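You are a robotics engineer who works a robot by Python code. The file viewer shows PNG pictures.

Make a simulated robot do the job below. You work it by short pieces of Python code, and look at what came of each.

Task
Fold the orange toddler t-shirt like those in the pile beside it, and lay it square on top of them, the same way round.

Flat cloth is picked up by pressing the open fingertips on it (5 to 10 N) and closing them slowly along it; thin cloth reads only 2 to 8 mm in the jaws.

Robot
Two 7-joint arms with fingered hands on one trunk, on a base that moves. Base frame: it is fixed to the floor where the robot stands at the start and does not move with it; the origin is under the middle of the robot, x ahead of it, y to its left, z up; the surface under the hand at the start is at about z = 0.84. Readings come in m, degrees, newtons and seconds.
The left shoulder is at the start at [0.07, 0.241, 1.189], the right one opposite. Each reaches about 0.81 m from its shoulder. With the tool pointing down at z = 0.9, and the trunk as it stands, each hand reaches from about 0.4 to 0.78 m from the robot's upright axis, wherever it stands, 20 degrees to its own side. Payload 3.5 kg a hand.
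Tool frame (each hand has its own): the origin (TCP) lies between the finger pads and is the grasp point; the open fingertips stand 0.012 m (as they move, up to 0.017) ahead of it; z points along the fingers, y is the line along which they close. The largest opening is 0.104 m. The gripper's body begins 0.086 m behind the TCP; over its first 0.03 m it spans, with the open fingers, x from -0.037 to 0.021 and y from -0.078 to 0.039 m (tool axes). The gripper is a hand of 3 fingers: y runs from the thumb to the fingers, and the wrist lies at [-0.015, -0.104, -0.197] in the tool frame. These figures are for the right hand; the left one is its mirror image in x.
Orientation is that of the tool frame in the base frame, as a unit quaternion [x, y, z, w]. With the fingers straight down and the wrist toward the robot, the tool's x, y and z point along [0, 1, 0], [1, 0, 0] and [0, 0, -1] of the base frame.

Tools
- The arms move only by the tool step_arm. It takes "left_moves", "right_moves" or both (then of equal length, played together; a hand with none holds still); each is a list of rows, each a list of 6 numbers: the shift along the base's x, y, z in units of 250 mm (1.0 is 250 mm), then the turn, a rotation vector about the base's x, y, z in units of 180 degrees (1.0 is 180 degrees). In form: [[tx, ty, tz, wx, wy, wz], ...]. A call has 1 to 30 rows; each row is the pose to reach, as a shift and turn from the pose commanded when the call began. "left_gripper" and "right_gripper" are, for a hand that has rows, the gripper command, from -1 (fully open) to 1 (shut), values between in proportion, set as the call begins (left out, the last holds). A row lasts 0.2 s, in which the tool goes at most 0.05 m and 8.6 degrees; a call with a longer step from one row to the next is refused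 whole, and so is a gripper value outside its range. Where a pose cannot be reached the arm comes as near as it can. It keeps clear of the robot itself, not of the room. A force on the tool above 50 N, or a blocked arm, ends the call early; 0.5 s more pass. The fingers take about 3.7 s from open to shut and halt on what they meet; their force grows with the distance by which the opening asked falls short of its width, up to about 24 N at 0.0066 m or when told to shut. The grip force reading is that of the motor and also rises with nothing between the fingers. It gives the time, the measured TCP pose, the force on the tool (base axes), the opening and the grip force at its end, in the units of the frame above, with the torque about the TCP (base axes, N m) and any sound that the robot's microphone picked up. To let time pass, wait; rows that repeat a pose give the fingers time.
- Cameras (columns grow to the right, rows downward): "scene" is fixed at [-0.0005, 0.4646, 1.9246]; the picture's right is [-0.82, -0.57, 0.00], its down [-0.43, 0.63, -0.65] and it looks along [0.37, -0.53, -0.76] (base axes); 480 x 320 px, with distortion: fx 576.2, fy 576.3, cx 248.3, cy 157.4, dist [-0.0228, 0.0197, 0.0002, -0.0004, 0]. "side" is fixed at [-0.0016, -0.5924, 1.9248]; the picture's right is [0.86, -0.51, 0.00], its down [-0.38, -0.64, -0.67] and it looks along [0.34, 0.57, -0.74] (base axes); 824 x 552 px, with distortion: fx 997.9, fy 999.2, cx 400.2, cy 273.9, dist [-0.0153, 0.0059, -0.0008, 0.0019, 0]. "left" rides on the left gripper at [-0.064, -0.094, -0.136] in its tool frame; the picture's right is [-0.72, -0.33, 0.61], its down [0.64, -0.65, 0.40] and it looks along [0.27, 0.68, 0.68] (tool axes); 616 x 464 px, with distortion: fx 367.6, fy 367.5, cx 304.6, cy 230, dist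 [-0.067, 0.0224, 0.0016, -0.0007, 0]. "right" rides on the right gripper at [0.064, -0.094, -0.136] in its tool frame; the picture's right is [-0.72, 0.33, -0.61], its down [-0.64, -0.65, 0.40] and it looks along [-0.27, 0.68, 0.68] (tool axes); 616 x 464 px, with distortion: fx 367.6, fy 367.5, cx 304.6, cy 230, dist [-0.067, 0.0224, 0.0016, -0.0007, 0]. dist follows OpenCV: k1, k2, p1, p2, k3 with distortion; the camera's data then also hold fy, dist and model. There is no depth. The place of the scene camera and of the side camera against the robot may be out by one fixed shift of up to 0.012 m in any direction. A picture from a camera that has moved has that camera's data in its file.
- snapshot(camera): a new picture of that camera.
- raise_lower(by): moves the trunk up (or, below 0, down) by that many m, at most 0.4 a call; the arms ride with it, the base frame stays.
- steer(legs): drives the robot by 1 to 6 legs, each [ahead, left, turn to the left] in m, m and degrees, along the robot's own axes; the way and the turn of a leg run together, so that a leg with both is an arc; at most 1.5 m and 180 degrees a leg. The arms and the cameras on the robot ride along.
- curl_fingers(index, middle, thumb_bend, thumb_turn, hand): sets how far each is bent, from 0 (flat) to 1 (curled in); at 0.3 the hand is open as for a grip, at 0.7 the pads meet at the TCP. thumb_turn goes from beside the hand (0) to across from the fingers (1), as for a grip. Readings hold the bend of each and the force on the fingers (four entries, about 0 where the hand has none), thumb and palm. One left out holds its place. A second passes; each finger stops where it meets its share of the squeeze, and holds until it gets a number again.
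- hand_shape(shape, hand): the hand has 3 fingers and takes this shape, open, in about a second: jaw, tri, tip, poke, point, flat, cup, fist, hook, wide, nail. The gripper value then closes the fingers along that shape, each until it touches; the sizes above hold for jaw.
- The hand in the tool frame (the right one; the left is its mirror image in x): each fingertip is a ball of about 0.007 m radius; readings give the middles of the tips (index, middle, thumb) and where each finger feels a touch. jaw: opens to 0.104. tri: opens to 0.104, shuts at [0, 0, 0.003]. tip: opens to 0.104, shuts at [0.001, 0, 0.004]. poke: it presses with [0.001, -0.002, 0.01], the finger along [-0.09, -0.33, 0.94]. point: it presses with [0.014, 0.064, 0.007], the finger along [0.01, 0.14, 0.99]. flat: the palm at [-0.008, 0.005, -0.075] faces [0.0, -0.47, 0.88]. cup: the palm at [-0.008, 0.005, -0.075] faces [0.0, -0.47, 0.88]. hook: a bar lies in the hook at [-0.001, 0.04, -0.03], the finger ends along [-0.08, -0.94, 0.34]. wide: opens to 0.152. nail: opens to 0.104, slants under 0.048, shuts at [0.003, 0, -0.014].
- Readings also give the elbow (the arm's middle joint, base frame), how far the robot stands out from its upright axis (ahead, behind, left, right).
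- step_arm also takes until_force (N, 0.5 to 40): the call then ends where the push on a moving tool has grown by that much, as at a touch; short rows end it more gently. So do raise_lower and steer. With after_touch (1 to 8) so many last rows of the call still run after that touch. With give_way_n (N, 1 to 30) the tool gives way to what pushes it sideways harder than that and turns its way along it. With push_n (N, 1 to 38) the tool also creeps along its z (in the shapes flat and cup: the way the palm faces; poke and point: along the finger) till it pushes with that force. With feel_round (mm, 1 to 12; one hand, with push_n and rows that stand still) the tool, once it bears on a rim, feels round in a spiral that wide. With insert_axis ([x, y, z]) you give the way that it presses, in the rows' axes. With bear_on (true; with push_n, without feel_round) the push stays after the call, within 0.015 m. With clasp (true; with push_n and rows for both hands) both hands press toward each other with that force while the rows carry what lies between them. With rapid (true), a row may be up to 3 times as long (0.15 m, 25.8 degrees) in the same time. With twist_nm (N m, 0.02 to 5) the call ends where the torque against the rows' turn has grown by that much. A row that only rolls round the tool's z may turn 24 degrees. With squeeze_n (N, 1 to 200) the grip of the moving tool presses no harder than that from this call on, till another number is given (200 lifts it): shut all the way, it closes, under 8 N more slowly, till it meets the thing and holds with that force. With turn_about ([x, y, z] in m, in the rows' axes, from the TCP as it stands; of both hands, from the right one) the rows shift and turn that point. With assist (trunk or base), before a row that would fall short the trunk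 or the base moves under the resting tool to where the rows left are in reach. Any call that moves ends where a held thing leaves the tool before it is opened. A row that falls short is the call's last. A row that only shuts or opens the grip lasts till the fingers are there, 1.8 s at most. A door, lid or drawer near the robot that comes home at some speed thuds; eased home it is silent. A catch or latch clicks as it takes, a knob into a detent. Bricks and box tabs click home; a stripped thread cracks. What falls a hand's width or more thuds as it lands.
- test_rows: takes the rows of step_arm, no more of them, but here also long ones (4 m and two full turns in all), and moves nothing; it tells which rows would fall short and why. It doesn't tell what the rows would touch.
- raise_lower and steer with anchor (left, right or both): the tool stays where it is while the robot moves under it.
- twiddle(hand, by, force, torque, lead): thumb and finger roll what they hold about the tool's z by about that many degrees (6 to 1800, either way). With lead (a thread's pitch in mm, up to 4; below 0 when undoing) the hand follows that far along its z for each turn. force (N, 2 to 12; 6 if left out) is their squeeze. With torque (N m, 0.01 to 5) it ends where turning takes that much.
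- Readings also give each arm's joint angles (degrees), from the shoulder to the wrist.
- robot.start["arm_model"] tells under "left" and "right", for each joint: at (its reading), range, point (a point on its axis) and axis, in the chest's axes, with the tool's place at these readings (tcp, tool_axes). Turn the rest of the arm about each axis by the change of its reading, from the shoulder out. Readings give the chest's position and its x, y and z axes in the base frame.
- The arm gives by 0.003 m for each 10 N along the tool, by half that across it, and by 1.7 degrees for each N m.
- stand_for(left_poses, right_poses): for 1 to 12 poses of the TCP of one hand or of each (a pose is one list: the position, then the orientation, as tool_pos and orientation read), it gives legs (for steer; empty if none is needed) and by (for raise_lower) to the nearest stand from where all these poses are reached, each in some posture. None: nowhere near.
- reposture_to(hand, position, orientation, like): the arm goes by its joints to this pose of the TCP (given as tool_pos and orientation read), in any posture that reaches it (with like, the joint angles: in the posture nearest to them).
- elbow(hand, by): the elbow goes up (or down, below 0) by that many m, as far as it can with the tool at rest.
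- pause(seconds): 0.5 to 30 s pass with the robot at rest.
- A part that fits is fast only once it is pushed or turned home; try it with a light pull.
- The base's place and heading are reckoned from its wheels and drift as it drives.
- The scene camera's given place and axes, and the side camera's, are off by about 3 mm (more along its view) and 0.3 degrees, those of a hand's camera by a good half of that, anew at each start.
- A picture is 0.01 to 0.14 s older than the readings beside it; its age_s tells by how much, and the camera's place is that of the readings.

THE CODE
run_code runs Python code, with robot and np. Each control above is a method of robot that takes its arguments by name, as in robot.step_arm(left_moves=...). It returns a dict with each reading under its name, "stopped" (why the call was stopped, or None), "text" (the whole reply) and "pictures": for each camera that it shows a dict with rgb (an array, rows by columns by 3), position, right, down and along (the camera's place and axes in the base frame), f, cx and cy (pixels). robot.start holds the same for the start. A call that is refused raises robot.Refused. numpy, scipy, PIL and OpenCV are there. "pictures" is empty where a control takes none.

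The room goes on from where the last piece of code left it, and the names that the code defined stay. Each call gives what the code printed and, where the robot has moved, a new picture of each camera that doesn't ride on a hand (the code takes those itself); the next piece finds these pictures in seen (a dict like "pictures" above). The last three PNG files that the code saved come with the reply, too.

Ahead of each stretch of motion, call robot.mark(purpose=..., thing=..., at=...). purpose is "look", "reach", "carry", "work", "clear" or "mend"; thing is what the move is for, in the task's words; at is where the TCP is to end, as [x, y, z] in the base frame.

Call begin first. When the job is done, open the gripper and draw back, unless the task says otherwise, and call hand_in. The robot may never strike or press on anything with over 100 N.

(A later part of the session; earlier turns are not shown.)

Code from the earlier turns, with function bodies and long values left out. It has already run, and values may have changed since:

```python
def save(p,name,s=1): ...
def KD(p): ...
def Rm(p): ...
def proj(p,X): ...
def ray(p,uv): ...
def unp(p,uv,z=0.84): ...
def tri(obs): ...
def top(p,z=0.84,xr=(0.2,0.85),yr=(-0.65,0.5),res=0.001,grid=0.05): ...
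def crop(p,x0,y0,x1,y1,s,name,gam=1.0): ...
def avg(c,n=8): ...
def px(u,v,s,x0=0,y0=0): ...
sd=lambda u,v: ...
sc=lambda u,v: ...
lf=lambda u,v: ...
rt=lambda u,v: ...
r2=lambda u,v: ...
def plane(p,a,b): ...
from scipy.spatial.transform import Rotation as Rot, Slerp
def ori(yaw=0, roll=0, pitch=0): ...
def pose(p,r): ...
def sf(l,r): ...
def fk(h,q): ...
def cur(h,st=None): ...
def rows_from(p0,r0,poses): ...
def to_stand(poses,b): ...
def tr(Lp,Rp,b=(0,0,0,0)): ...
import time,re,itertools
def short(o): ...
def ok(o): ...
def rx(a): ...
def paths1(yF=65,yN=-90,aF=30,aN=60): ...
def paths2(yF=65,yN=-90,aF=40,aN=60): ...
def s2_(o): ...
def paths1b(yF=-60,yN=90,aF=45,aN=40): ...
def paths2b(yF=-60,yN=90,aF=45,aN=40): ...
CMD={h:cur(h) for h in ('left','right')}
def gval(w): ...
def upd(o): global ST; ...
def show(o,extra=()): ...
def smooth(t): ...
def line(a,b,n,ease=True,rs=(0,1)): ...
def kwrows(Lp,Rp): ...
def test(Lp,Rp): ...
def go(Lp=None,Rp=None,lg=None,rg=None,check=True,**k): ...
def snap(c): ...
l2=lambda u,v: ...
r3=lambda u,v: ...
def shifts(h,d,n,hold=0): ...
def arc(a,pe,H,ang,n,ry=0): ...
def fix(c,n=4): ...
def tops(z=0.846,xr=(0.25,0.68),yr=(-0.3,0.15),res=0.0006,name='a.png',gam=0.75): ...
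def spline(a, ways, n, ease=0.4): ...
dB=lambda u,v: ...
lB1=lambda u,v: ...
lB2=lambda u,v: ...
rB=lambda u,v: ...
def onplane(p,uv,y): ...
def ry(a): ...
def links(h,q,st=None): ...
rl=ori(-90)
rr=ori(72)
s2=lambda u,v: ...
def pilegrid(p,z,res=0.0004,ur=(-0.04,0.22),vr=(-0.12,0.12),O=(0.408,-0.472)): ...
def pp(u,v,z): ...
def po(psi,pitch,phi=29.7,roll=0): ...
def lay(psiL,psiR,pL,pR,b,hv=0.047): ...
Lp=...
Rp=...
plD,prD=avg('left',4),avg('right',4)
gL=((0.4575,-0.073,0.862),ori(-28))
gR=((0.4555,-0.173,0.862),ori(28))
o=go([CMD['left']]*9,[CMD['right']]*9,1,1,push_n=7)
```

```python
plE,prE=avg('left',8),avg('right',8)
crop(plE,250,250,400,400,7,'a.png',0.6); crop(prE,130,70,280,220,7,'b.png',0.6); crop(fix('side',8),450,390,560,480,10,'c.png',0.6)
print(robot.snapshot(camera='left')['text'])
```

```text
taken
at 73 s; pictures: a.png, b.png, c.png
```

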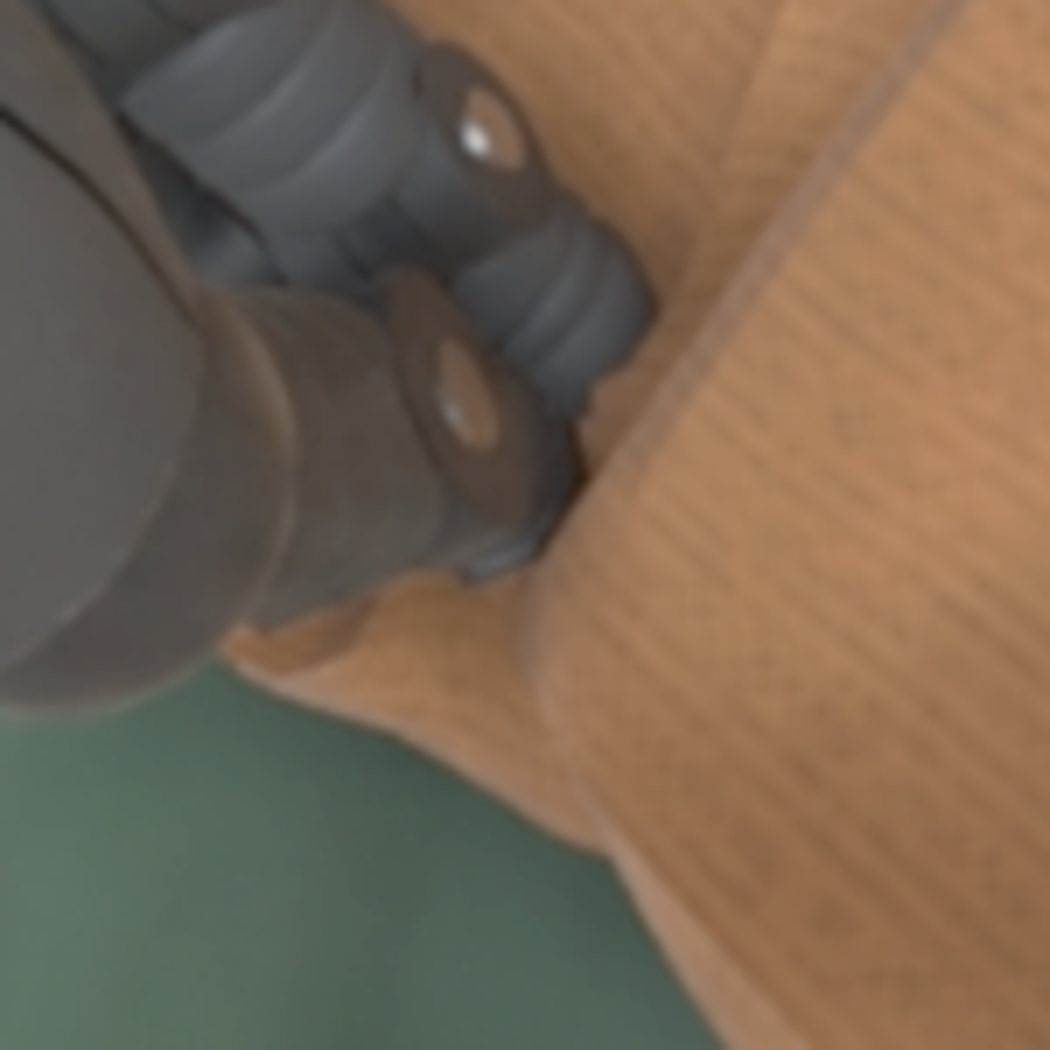

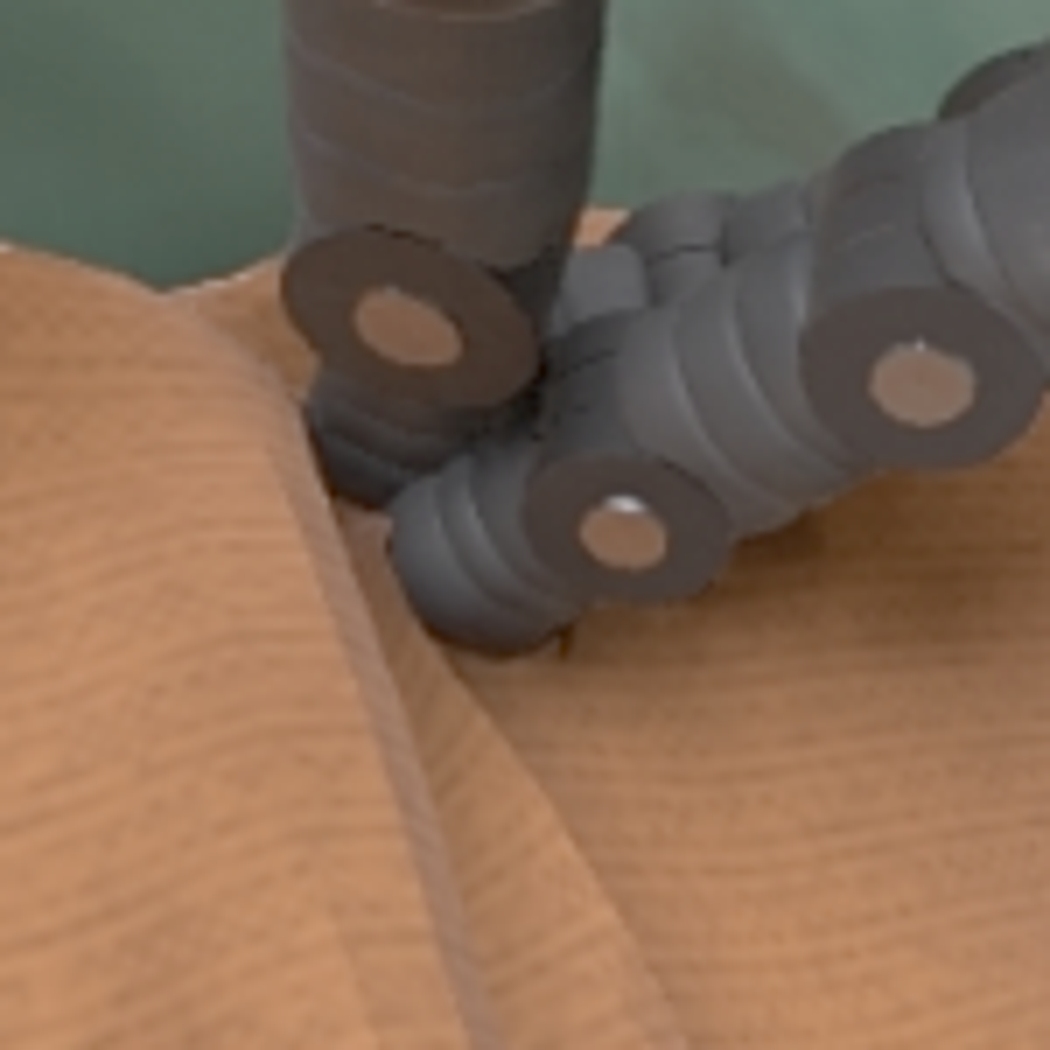

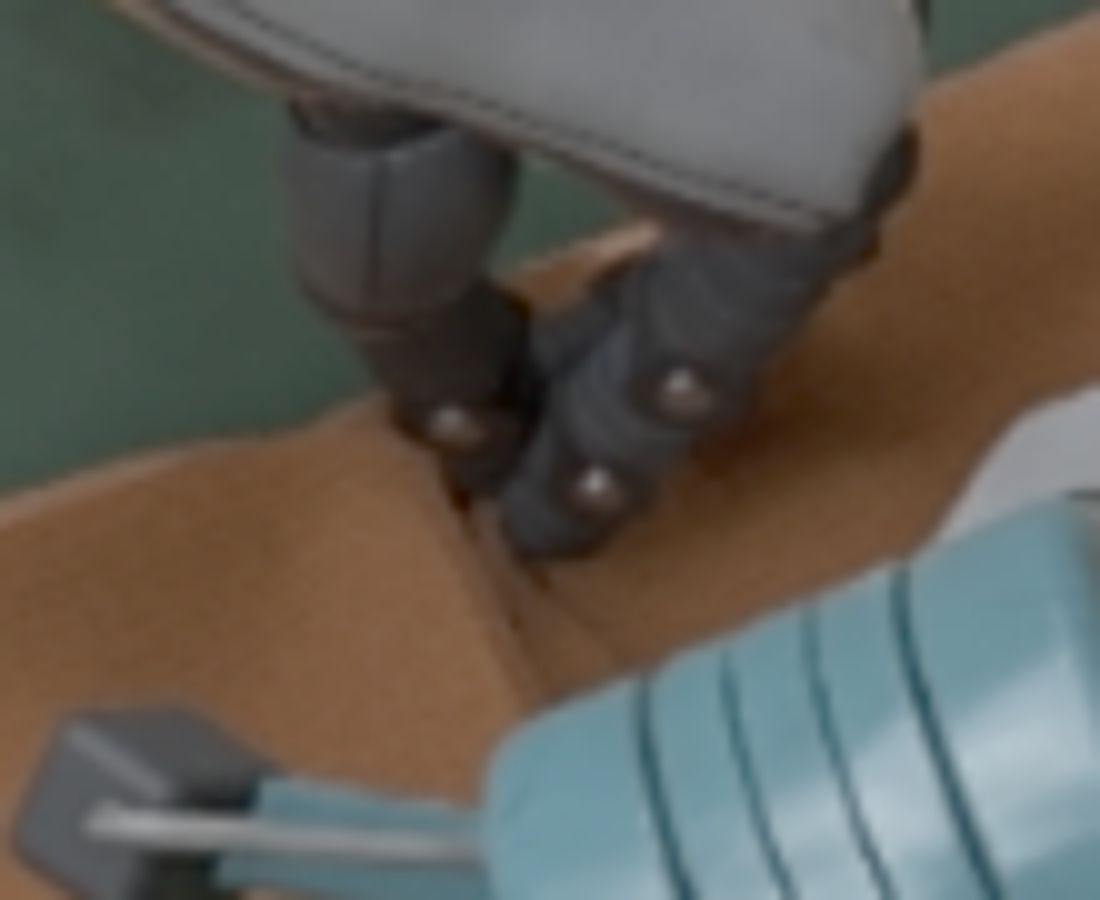

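```python
robot.mark(purpose='carry',thing='orange t-shirt',at=[0.4565,-0.172,0.88])
o=go(shifts('left',(0,0,0.027),4),shifts('right',(0,0,0.026),4)); show(o)
for h in CMD: CMD[h]=cur(h)
plE,prE=avg('left',4),avg('right',4)
save(plE,'a.png',2);save(prE,'b.png',2); crop(fix('side',8),380,360,680,552,4,'c.png',0.6)
```

```text
t 74.7 stopped None
left [0.457, -0.0734, 0.8768] F [-0.5, -0.3, -0.2] open 0.0 gf 23.9 ff [0.1, 0.0, 0.0, 0.0, 0.0, 0.0] tips [[-0.0058, -0.0039, 0.002], [0.0131, 0.0013, 0.0027], [0.0032, 0.0018, 0.0017]]
right [0.4557, -0.174, 0.8773] F [0.6, 0.6, 0.0] open 0.0 gf 24.1 ff [0.0, 0.0, 0.1, 0.0, 0.0, 0.1] tips [[0.0061, 0.0062, 0.0049], [-0.0124, 0.004, 0.0049], [0.0002, -0.0052, 0.0039]]
at 76 s; pictures: scene, side, a.png, b.png, c.png
```

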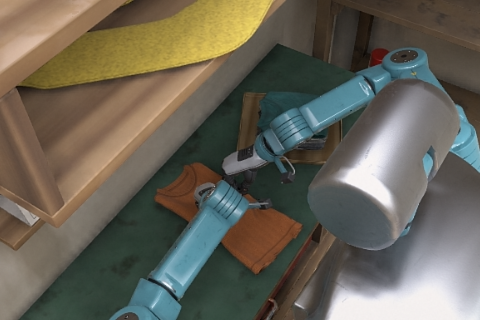

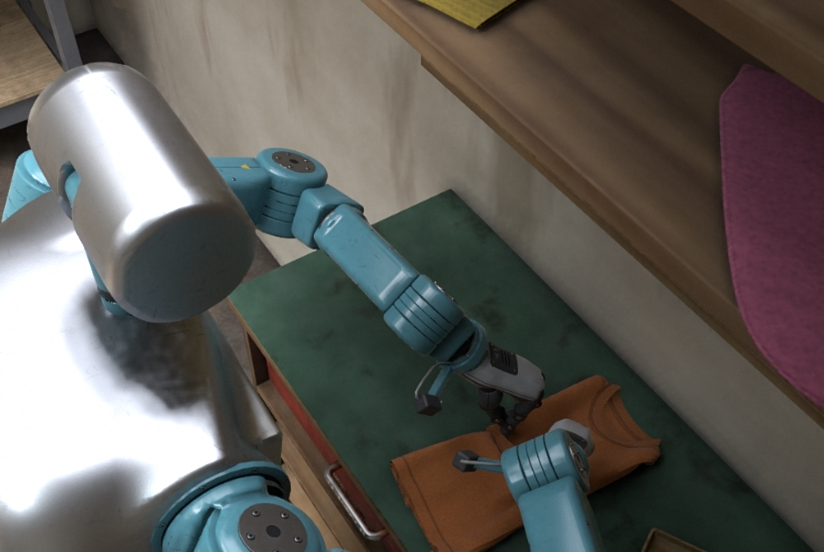

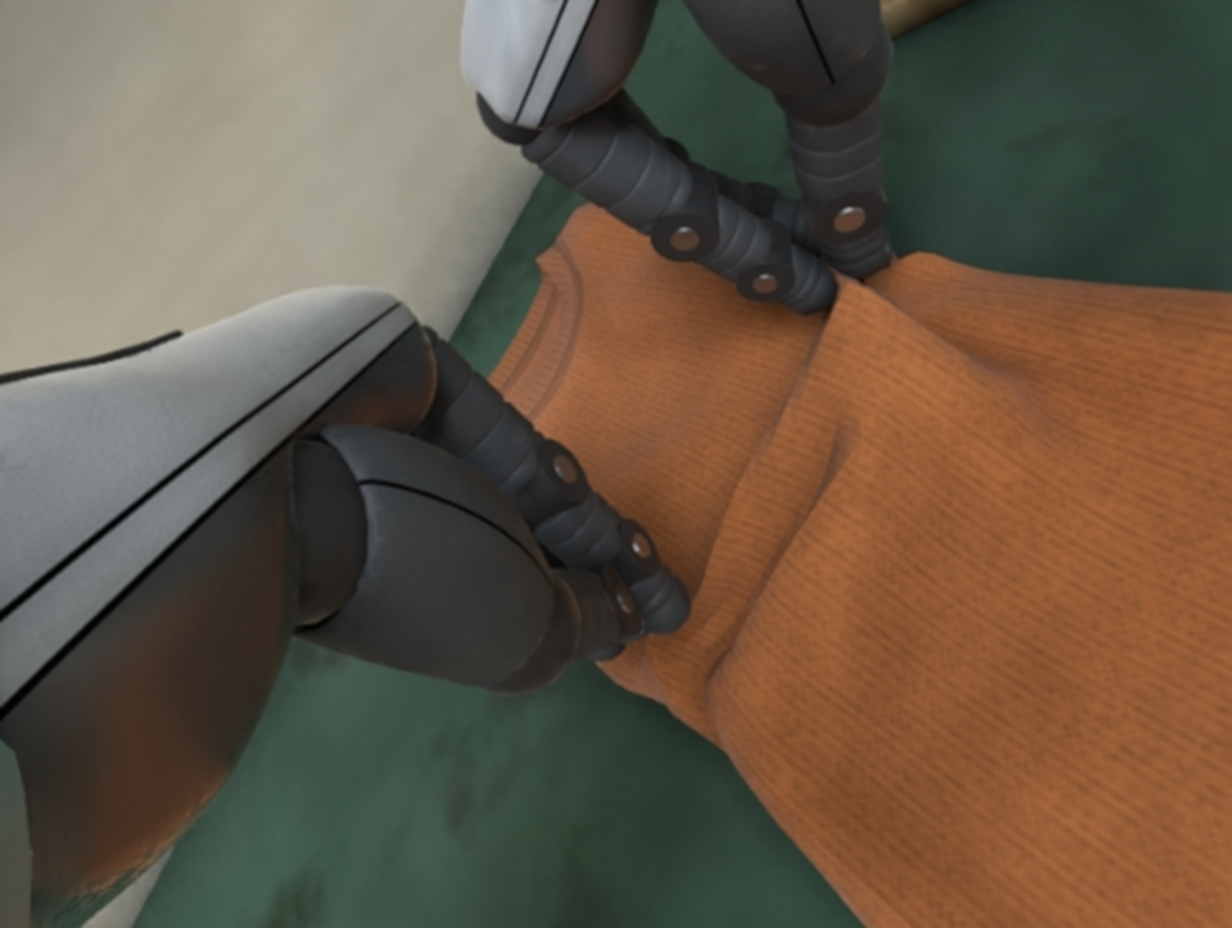

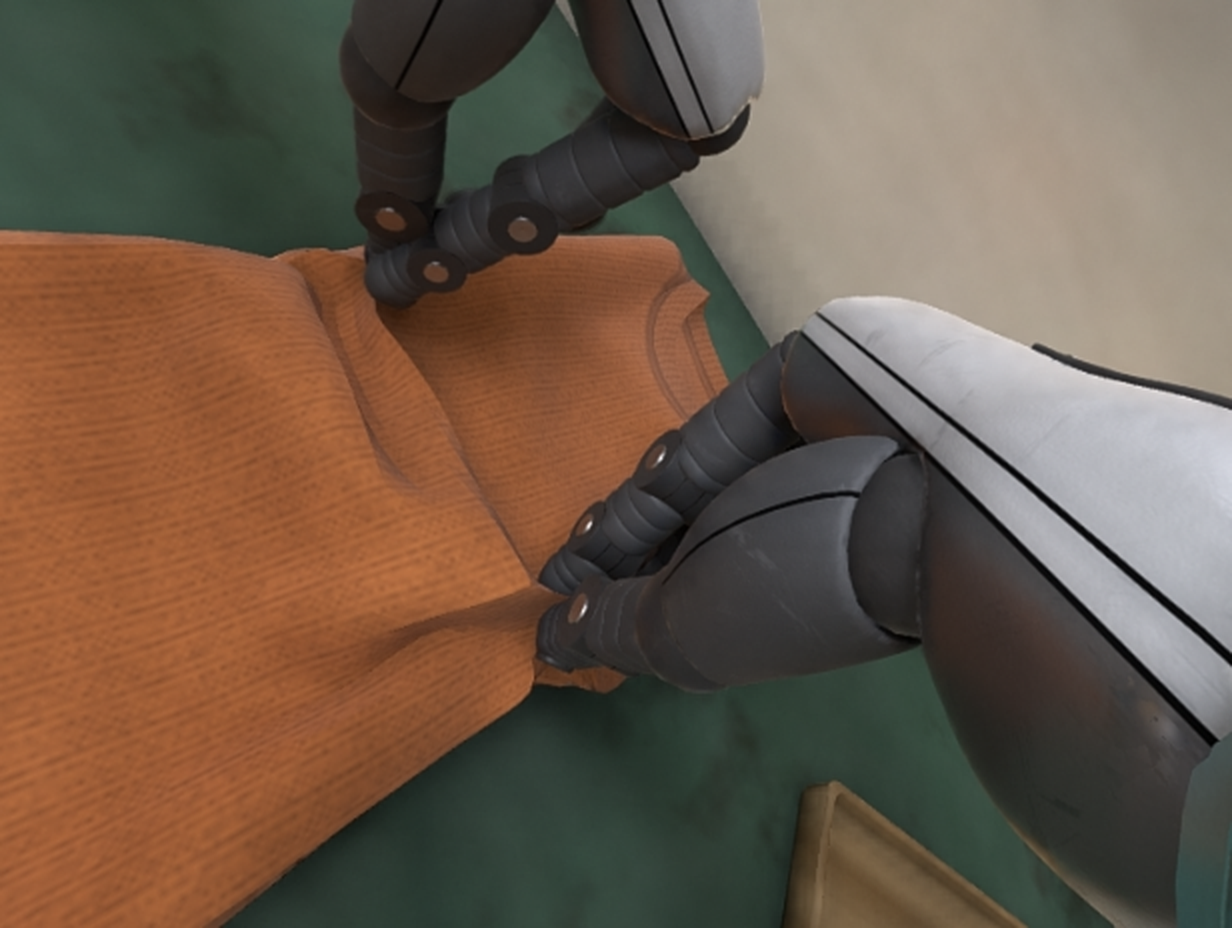

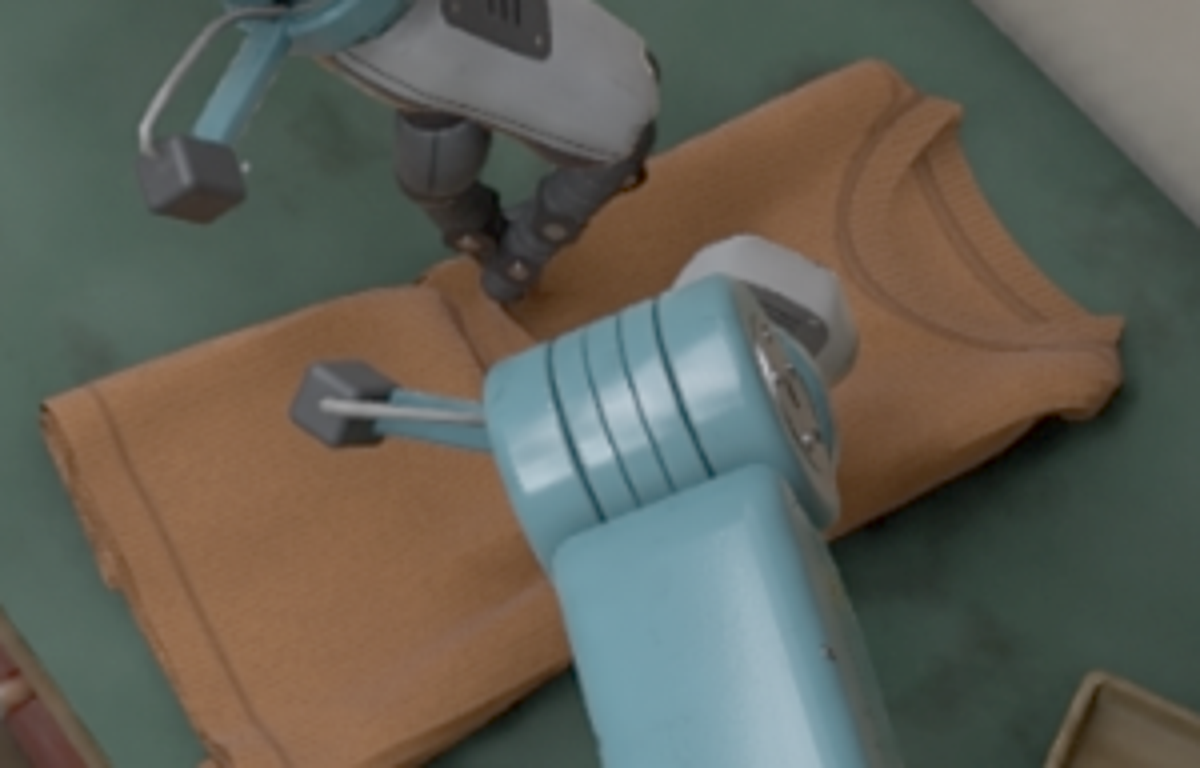

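```python
tops(z=0.85,yr=(-0.28,0.02),res=0.0005)
save(np.hstack([top(plE,0.857,(0.36,0.60),(-0.22,-0.02),0.0003,0.02),top(prE,0.857,(0.36,0.60),(-0.22,-0.02),0.0003,0.02)]),'b.png')
```

```text
at 76 s; pictures: a.png, b.png
```

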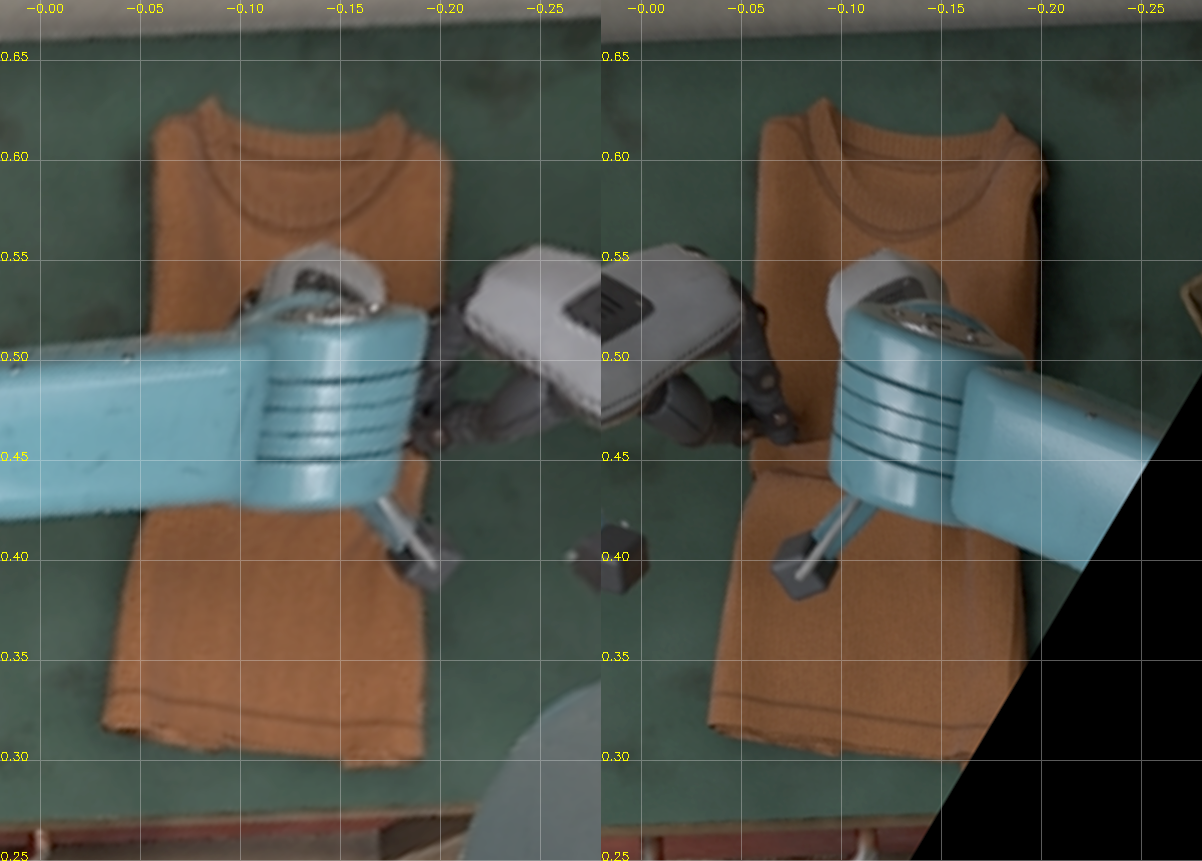

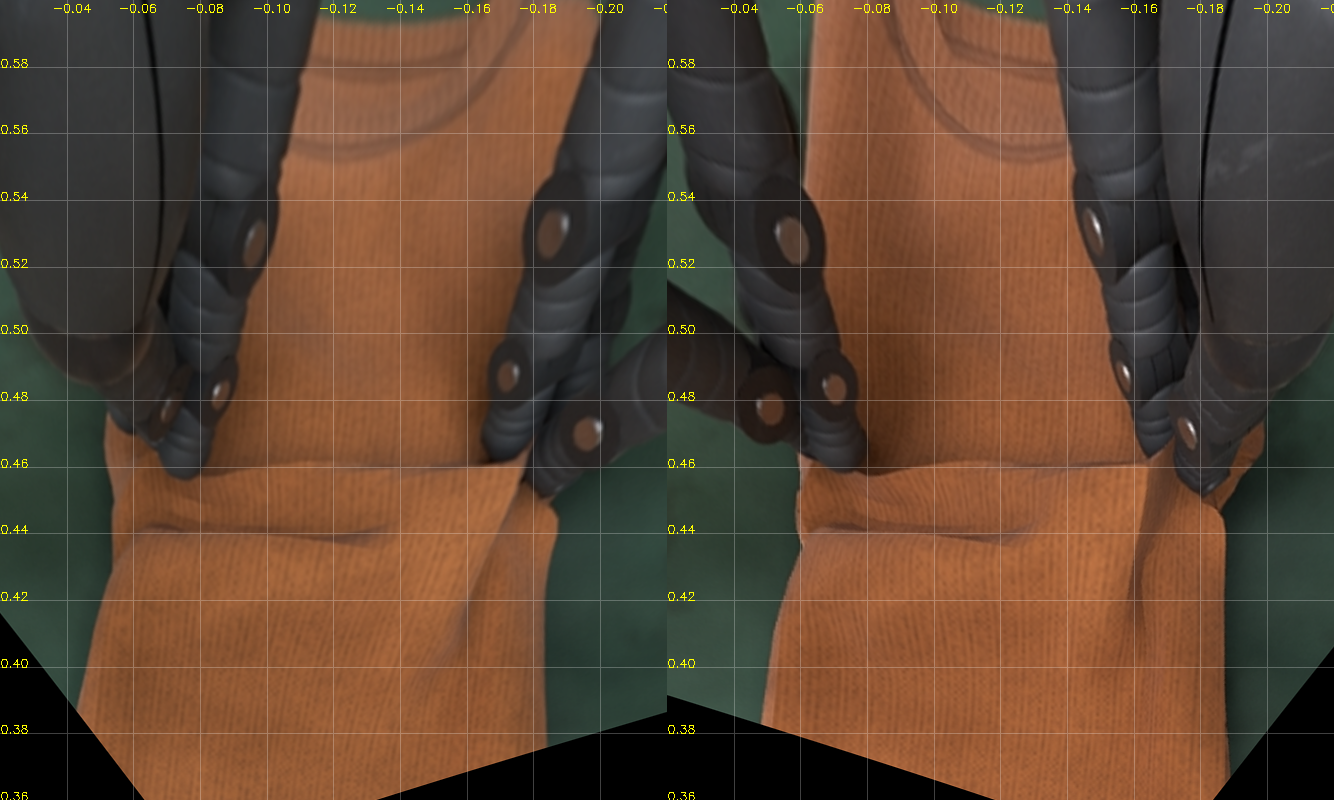

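```python
robot.mark(purpose='mend',thing='middle of the orange t-shirt',at=[0.458,-0.080,0.857])
Lp=line(CMD['left'],((0.4575,-0.078,0.886),ori(-20)),5,ease=False)
Lp+=line(Lp[-1],((0.4575,-0.080,0.859),ori(-18)),4)
Rp=shifts('right',(0,0,0.008),5,4)
o=go(Lp,Rp,gval(0.029),None); show(o)
plF,prF=avg('left',4),avg('right',4)
crop(plF,220,200,420,400,5,'a.png',0.7); crop(prF,100,50,300,250,5,'b.png',0.7)
```

```text
t 78.0 stopped None
left [0.4575, -0.0805, 0.8598] F [-0.9, -0.2, 0.7] open 0.0302 gf 0.0 ff [0.0, 0.0, 0.1, 0.0, 0.1, 0.1] tips [[-0.0064, 0.0216, 0.0041], [0.011, 0.0213, 0.0042], [-0.0003, -0.0224, 0.0029]]
right [0.4561, -0.1742, 0.8856] F [0.0, 0.4, -0.7] open 0.0 gf 23.7 ff [0.1, 0.0, 0.1, 0.1, 0.0, 0.1] tips [[0.0061, 0.0062, 0.0049], [-0.0124, 0.004, 0.0049], [0.0002, -0.0052, 0.0039]]
at 78 s; pictures: scene, side, a.png, b.png
```

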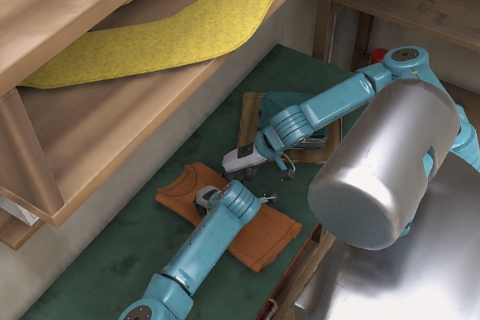

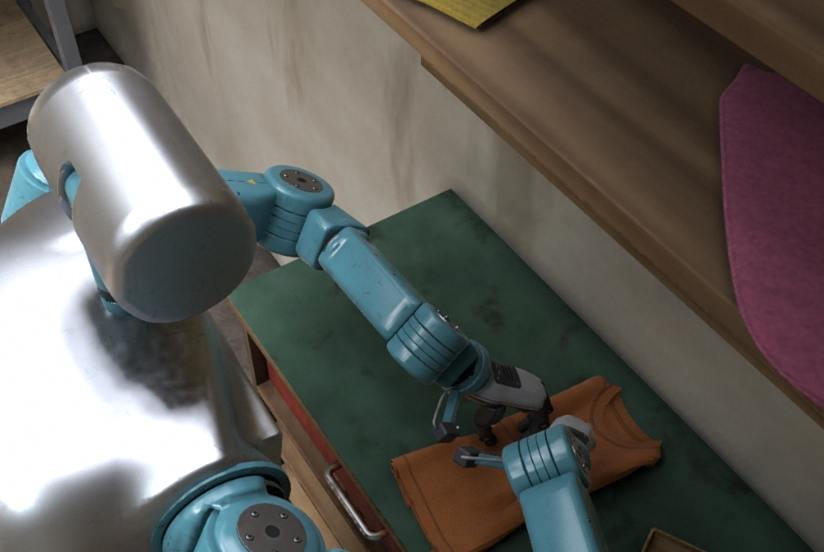

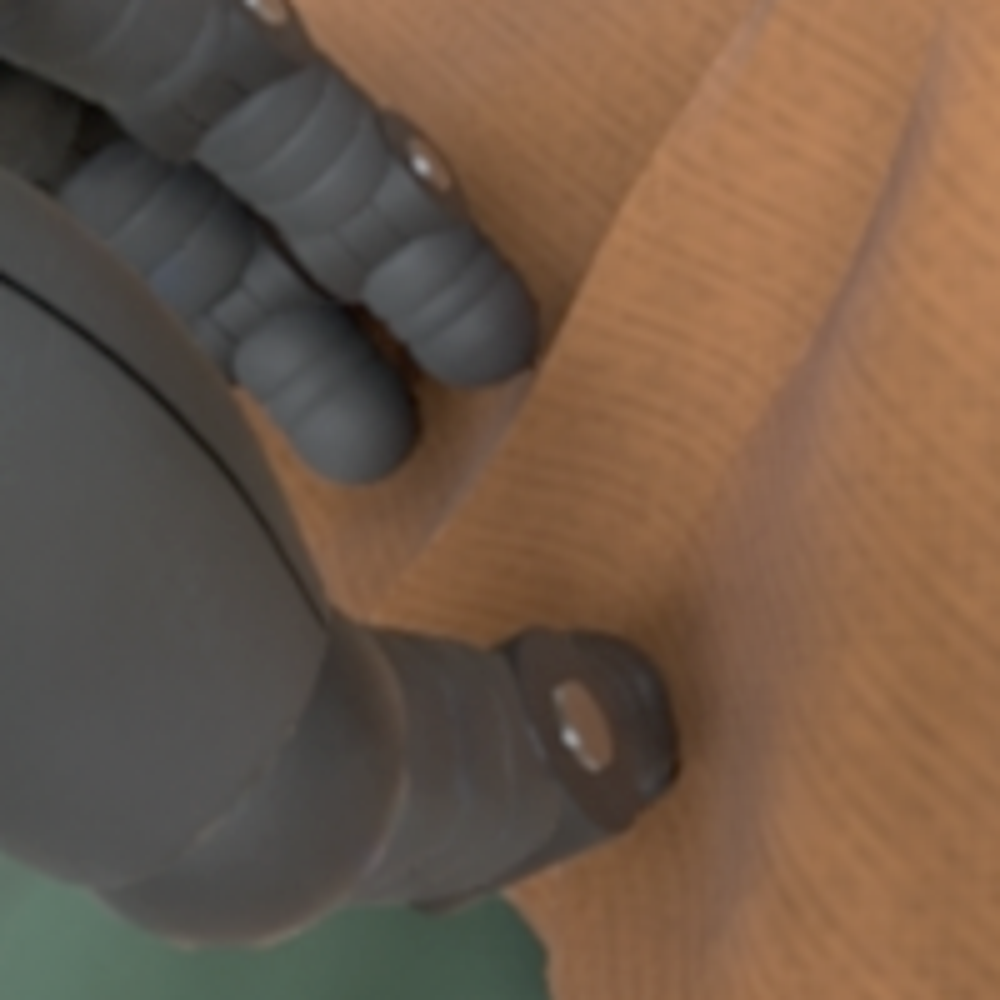

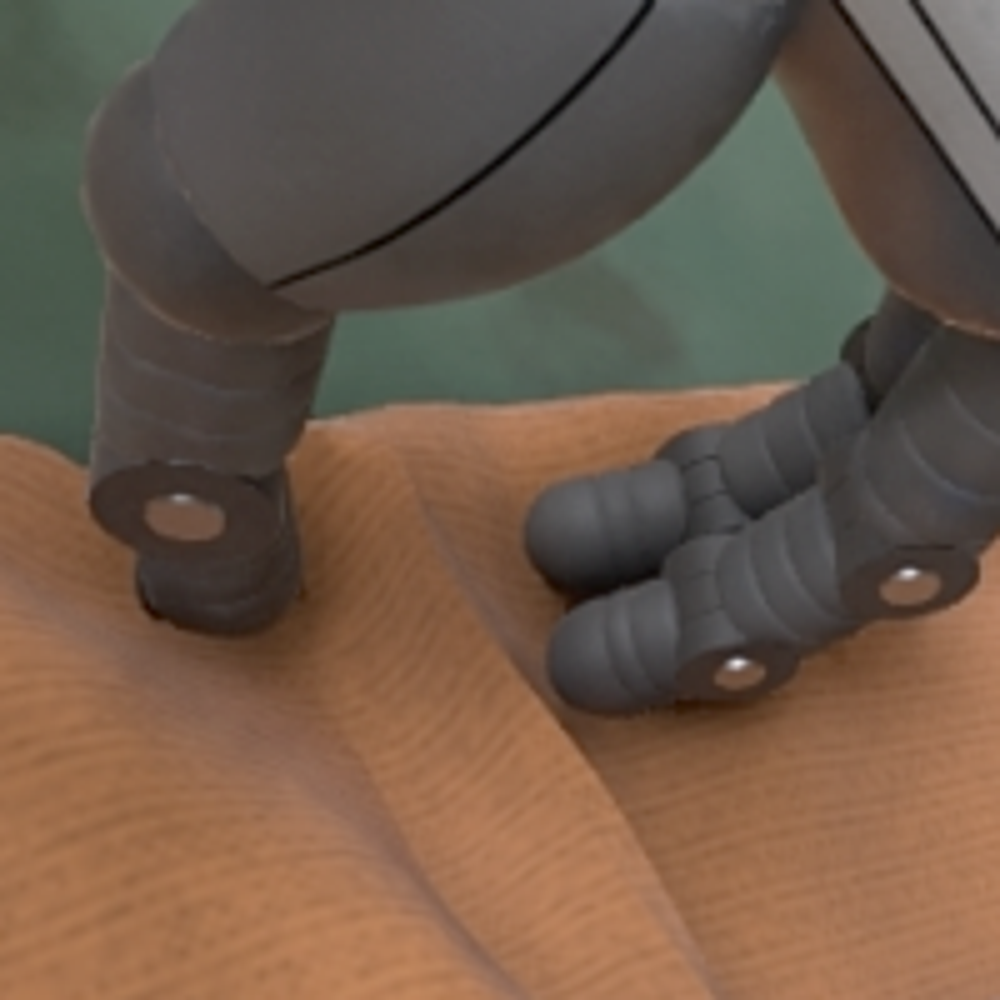

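```python
Lp=shifts('left',(0,0,-0.0035),2,6)
o=go(Lp,None,1,None); show(o)
plF,prF=avg('left',4),avg('right',4)
crop(plF,220,200,420,400,5,'a.png',0.7); crop(prF,100,50,300,250,5,'b.png',0.7)
```

```text
t 80.1 stopped None
left [0.4575, -0.0805, 0.8567] F [0.1, -1.7, 1.9] open 0.0 gf 24.6 ff [0.0, 0.0, 0.0, 0.0, 0.0, 0.0] tips [[-0.0084, 0.0029, 0.0045], [0.0116, 0.0001, 0.0034], [0.0003, -0.008, 0.0042]]
right [0.456, -0.174, 0.8855] F [-0.2, 0.2, -0.6] open 0.0 gf 24.0 ff [0.0, 0.0, 0.0, 0.0, 0.1, 0.0] tips [[0.0061, 0.0062, 0.0049], [-0.0124, 0.004, 0.0049], [0.0002, -0.0052, 0.0039]]
at 80 s; pictures: scene, side, a.png, b.png
```

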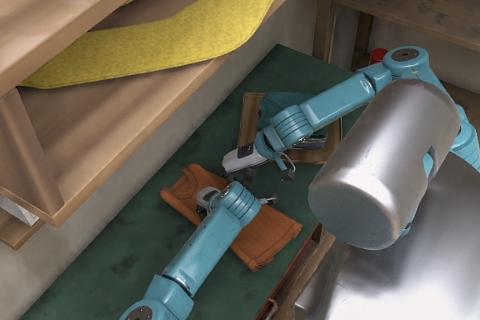

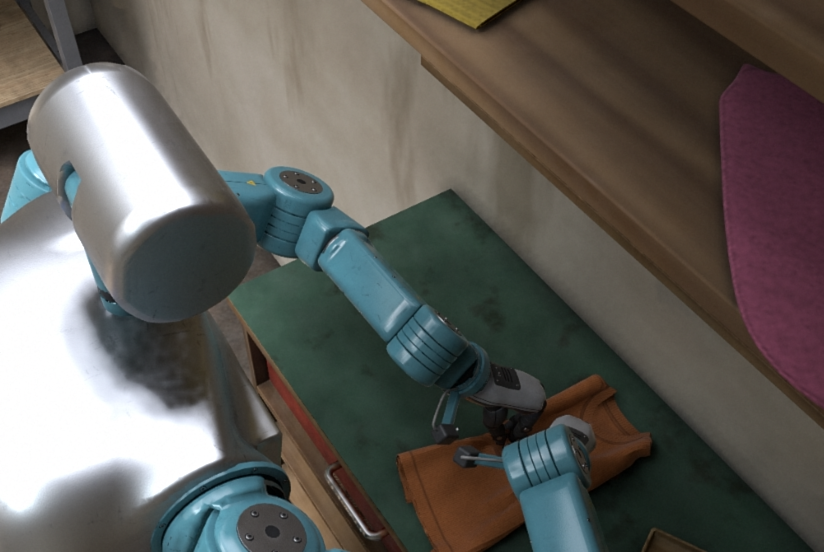

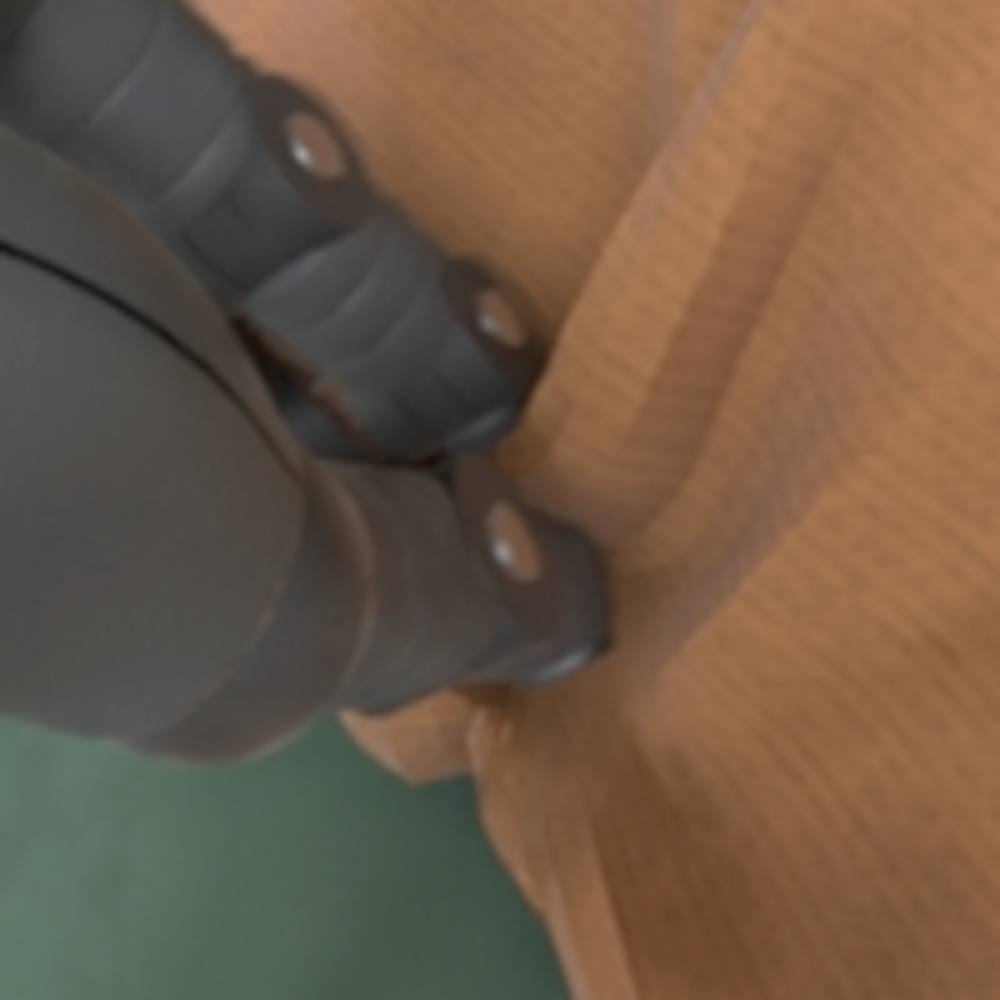

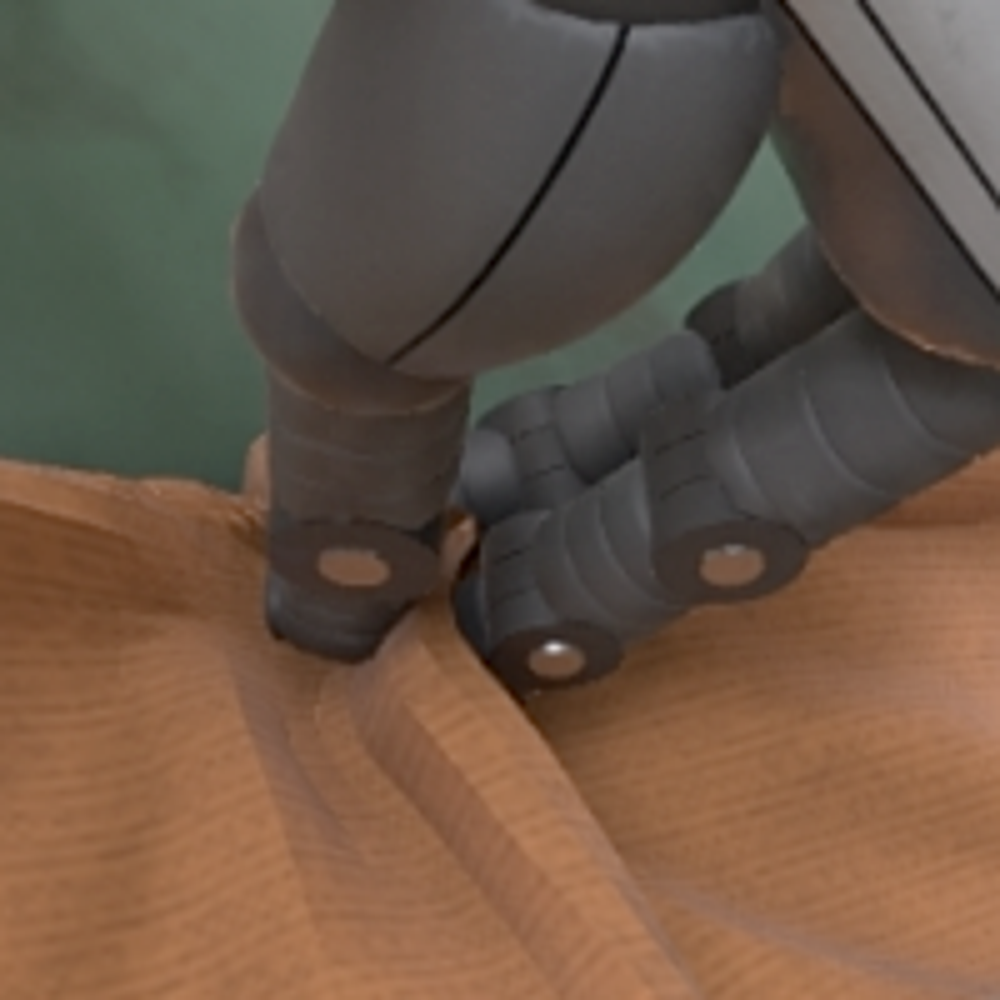

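```python
robot.mark(purpose='carry',thing='orange t-shirt',at=[0.475,-0.174,1.06])
Lp=spline(CMD['left'],[((0.4575,-0.080,0.905),po(-20,1,0)),((0.461,-0.079,0.98),po(-24,5,0)),((0.475,-0.079,1.054),po(-28,10,0))],16)
Rp=spline(CMD['right'],[((0.456,-0.174,0.921),po(28,1,0)),((0.460,-0.174,0.989),po(28,5,0)),((0.475,-0.174,1.06),po(28,10,0))],16)
o=go(Lp,Rp); show(o); print(o['left_elbow'],o['right_elbow'])
plG,prG=avg('left',4),avg('right',4)
save(plG,'a.png',2);save(prG,'b.png',2); crop(fix('side',8),420,260,720,500,4,'c.png',0.6)
```

```text
t 84.0 stopped None
left [0.475, -0.0793, 1.0545] F [-0.7, -0.7, -0.5] open 0.0 gf 24.3 ff [0.1, 0.0, 0.0, 0.1, 0.0, 0.1] tips [[-0.0062, 0.0025, 0.0035], [0.0105, 0.0013, 0.0035], [0.0007, -0.0083, 0.0039]]
right [0.4748, -0.1735, 1.0605] F [-0.4, 0.0, -0.6] open 0.0 gf 23.8 ff [0.0, 0.1, 0.1, 0.0, 0.0, 0.0] tips [[0.0061, 0.0062, 0.0049], [-0.0124, 0.004, 0.0049], [0.0002, -0.0052, 0.0039]]
[0.368, 0.245, 1.136] [0.248, -0.485, 1.177]
at 85 s; pictures: scene, side, a.png, b.png, c.png
```

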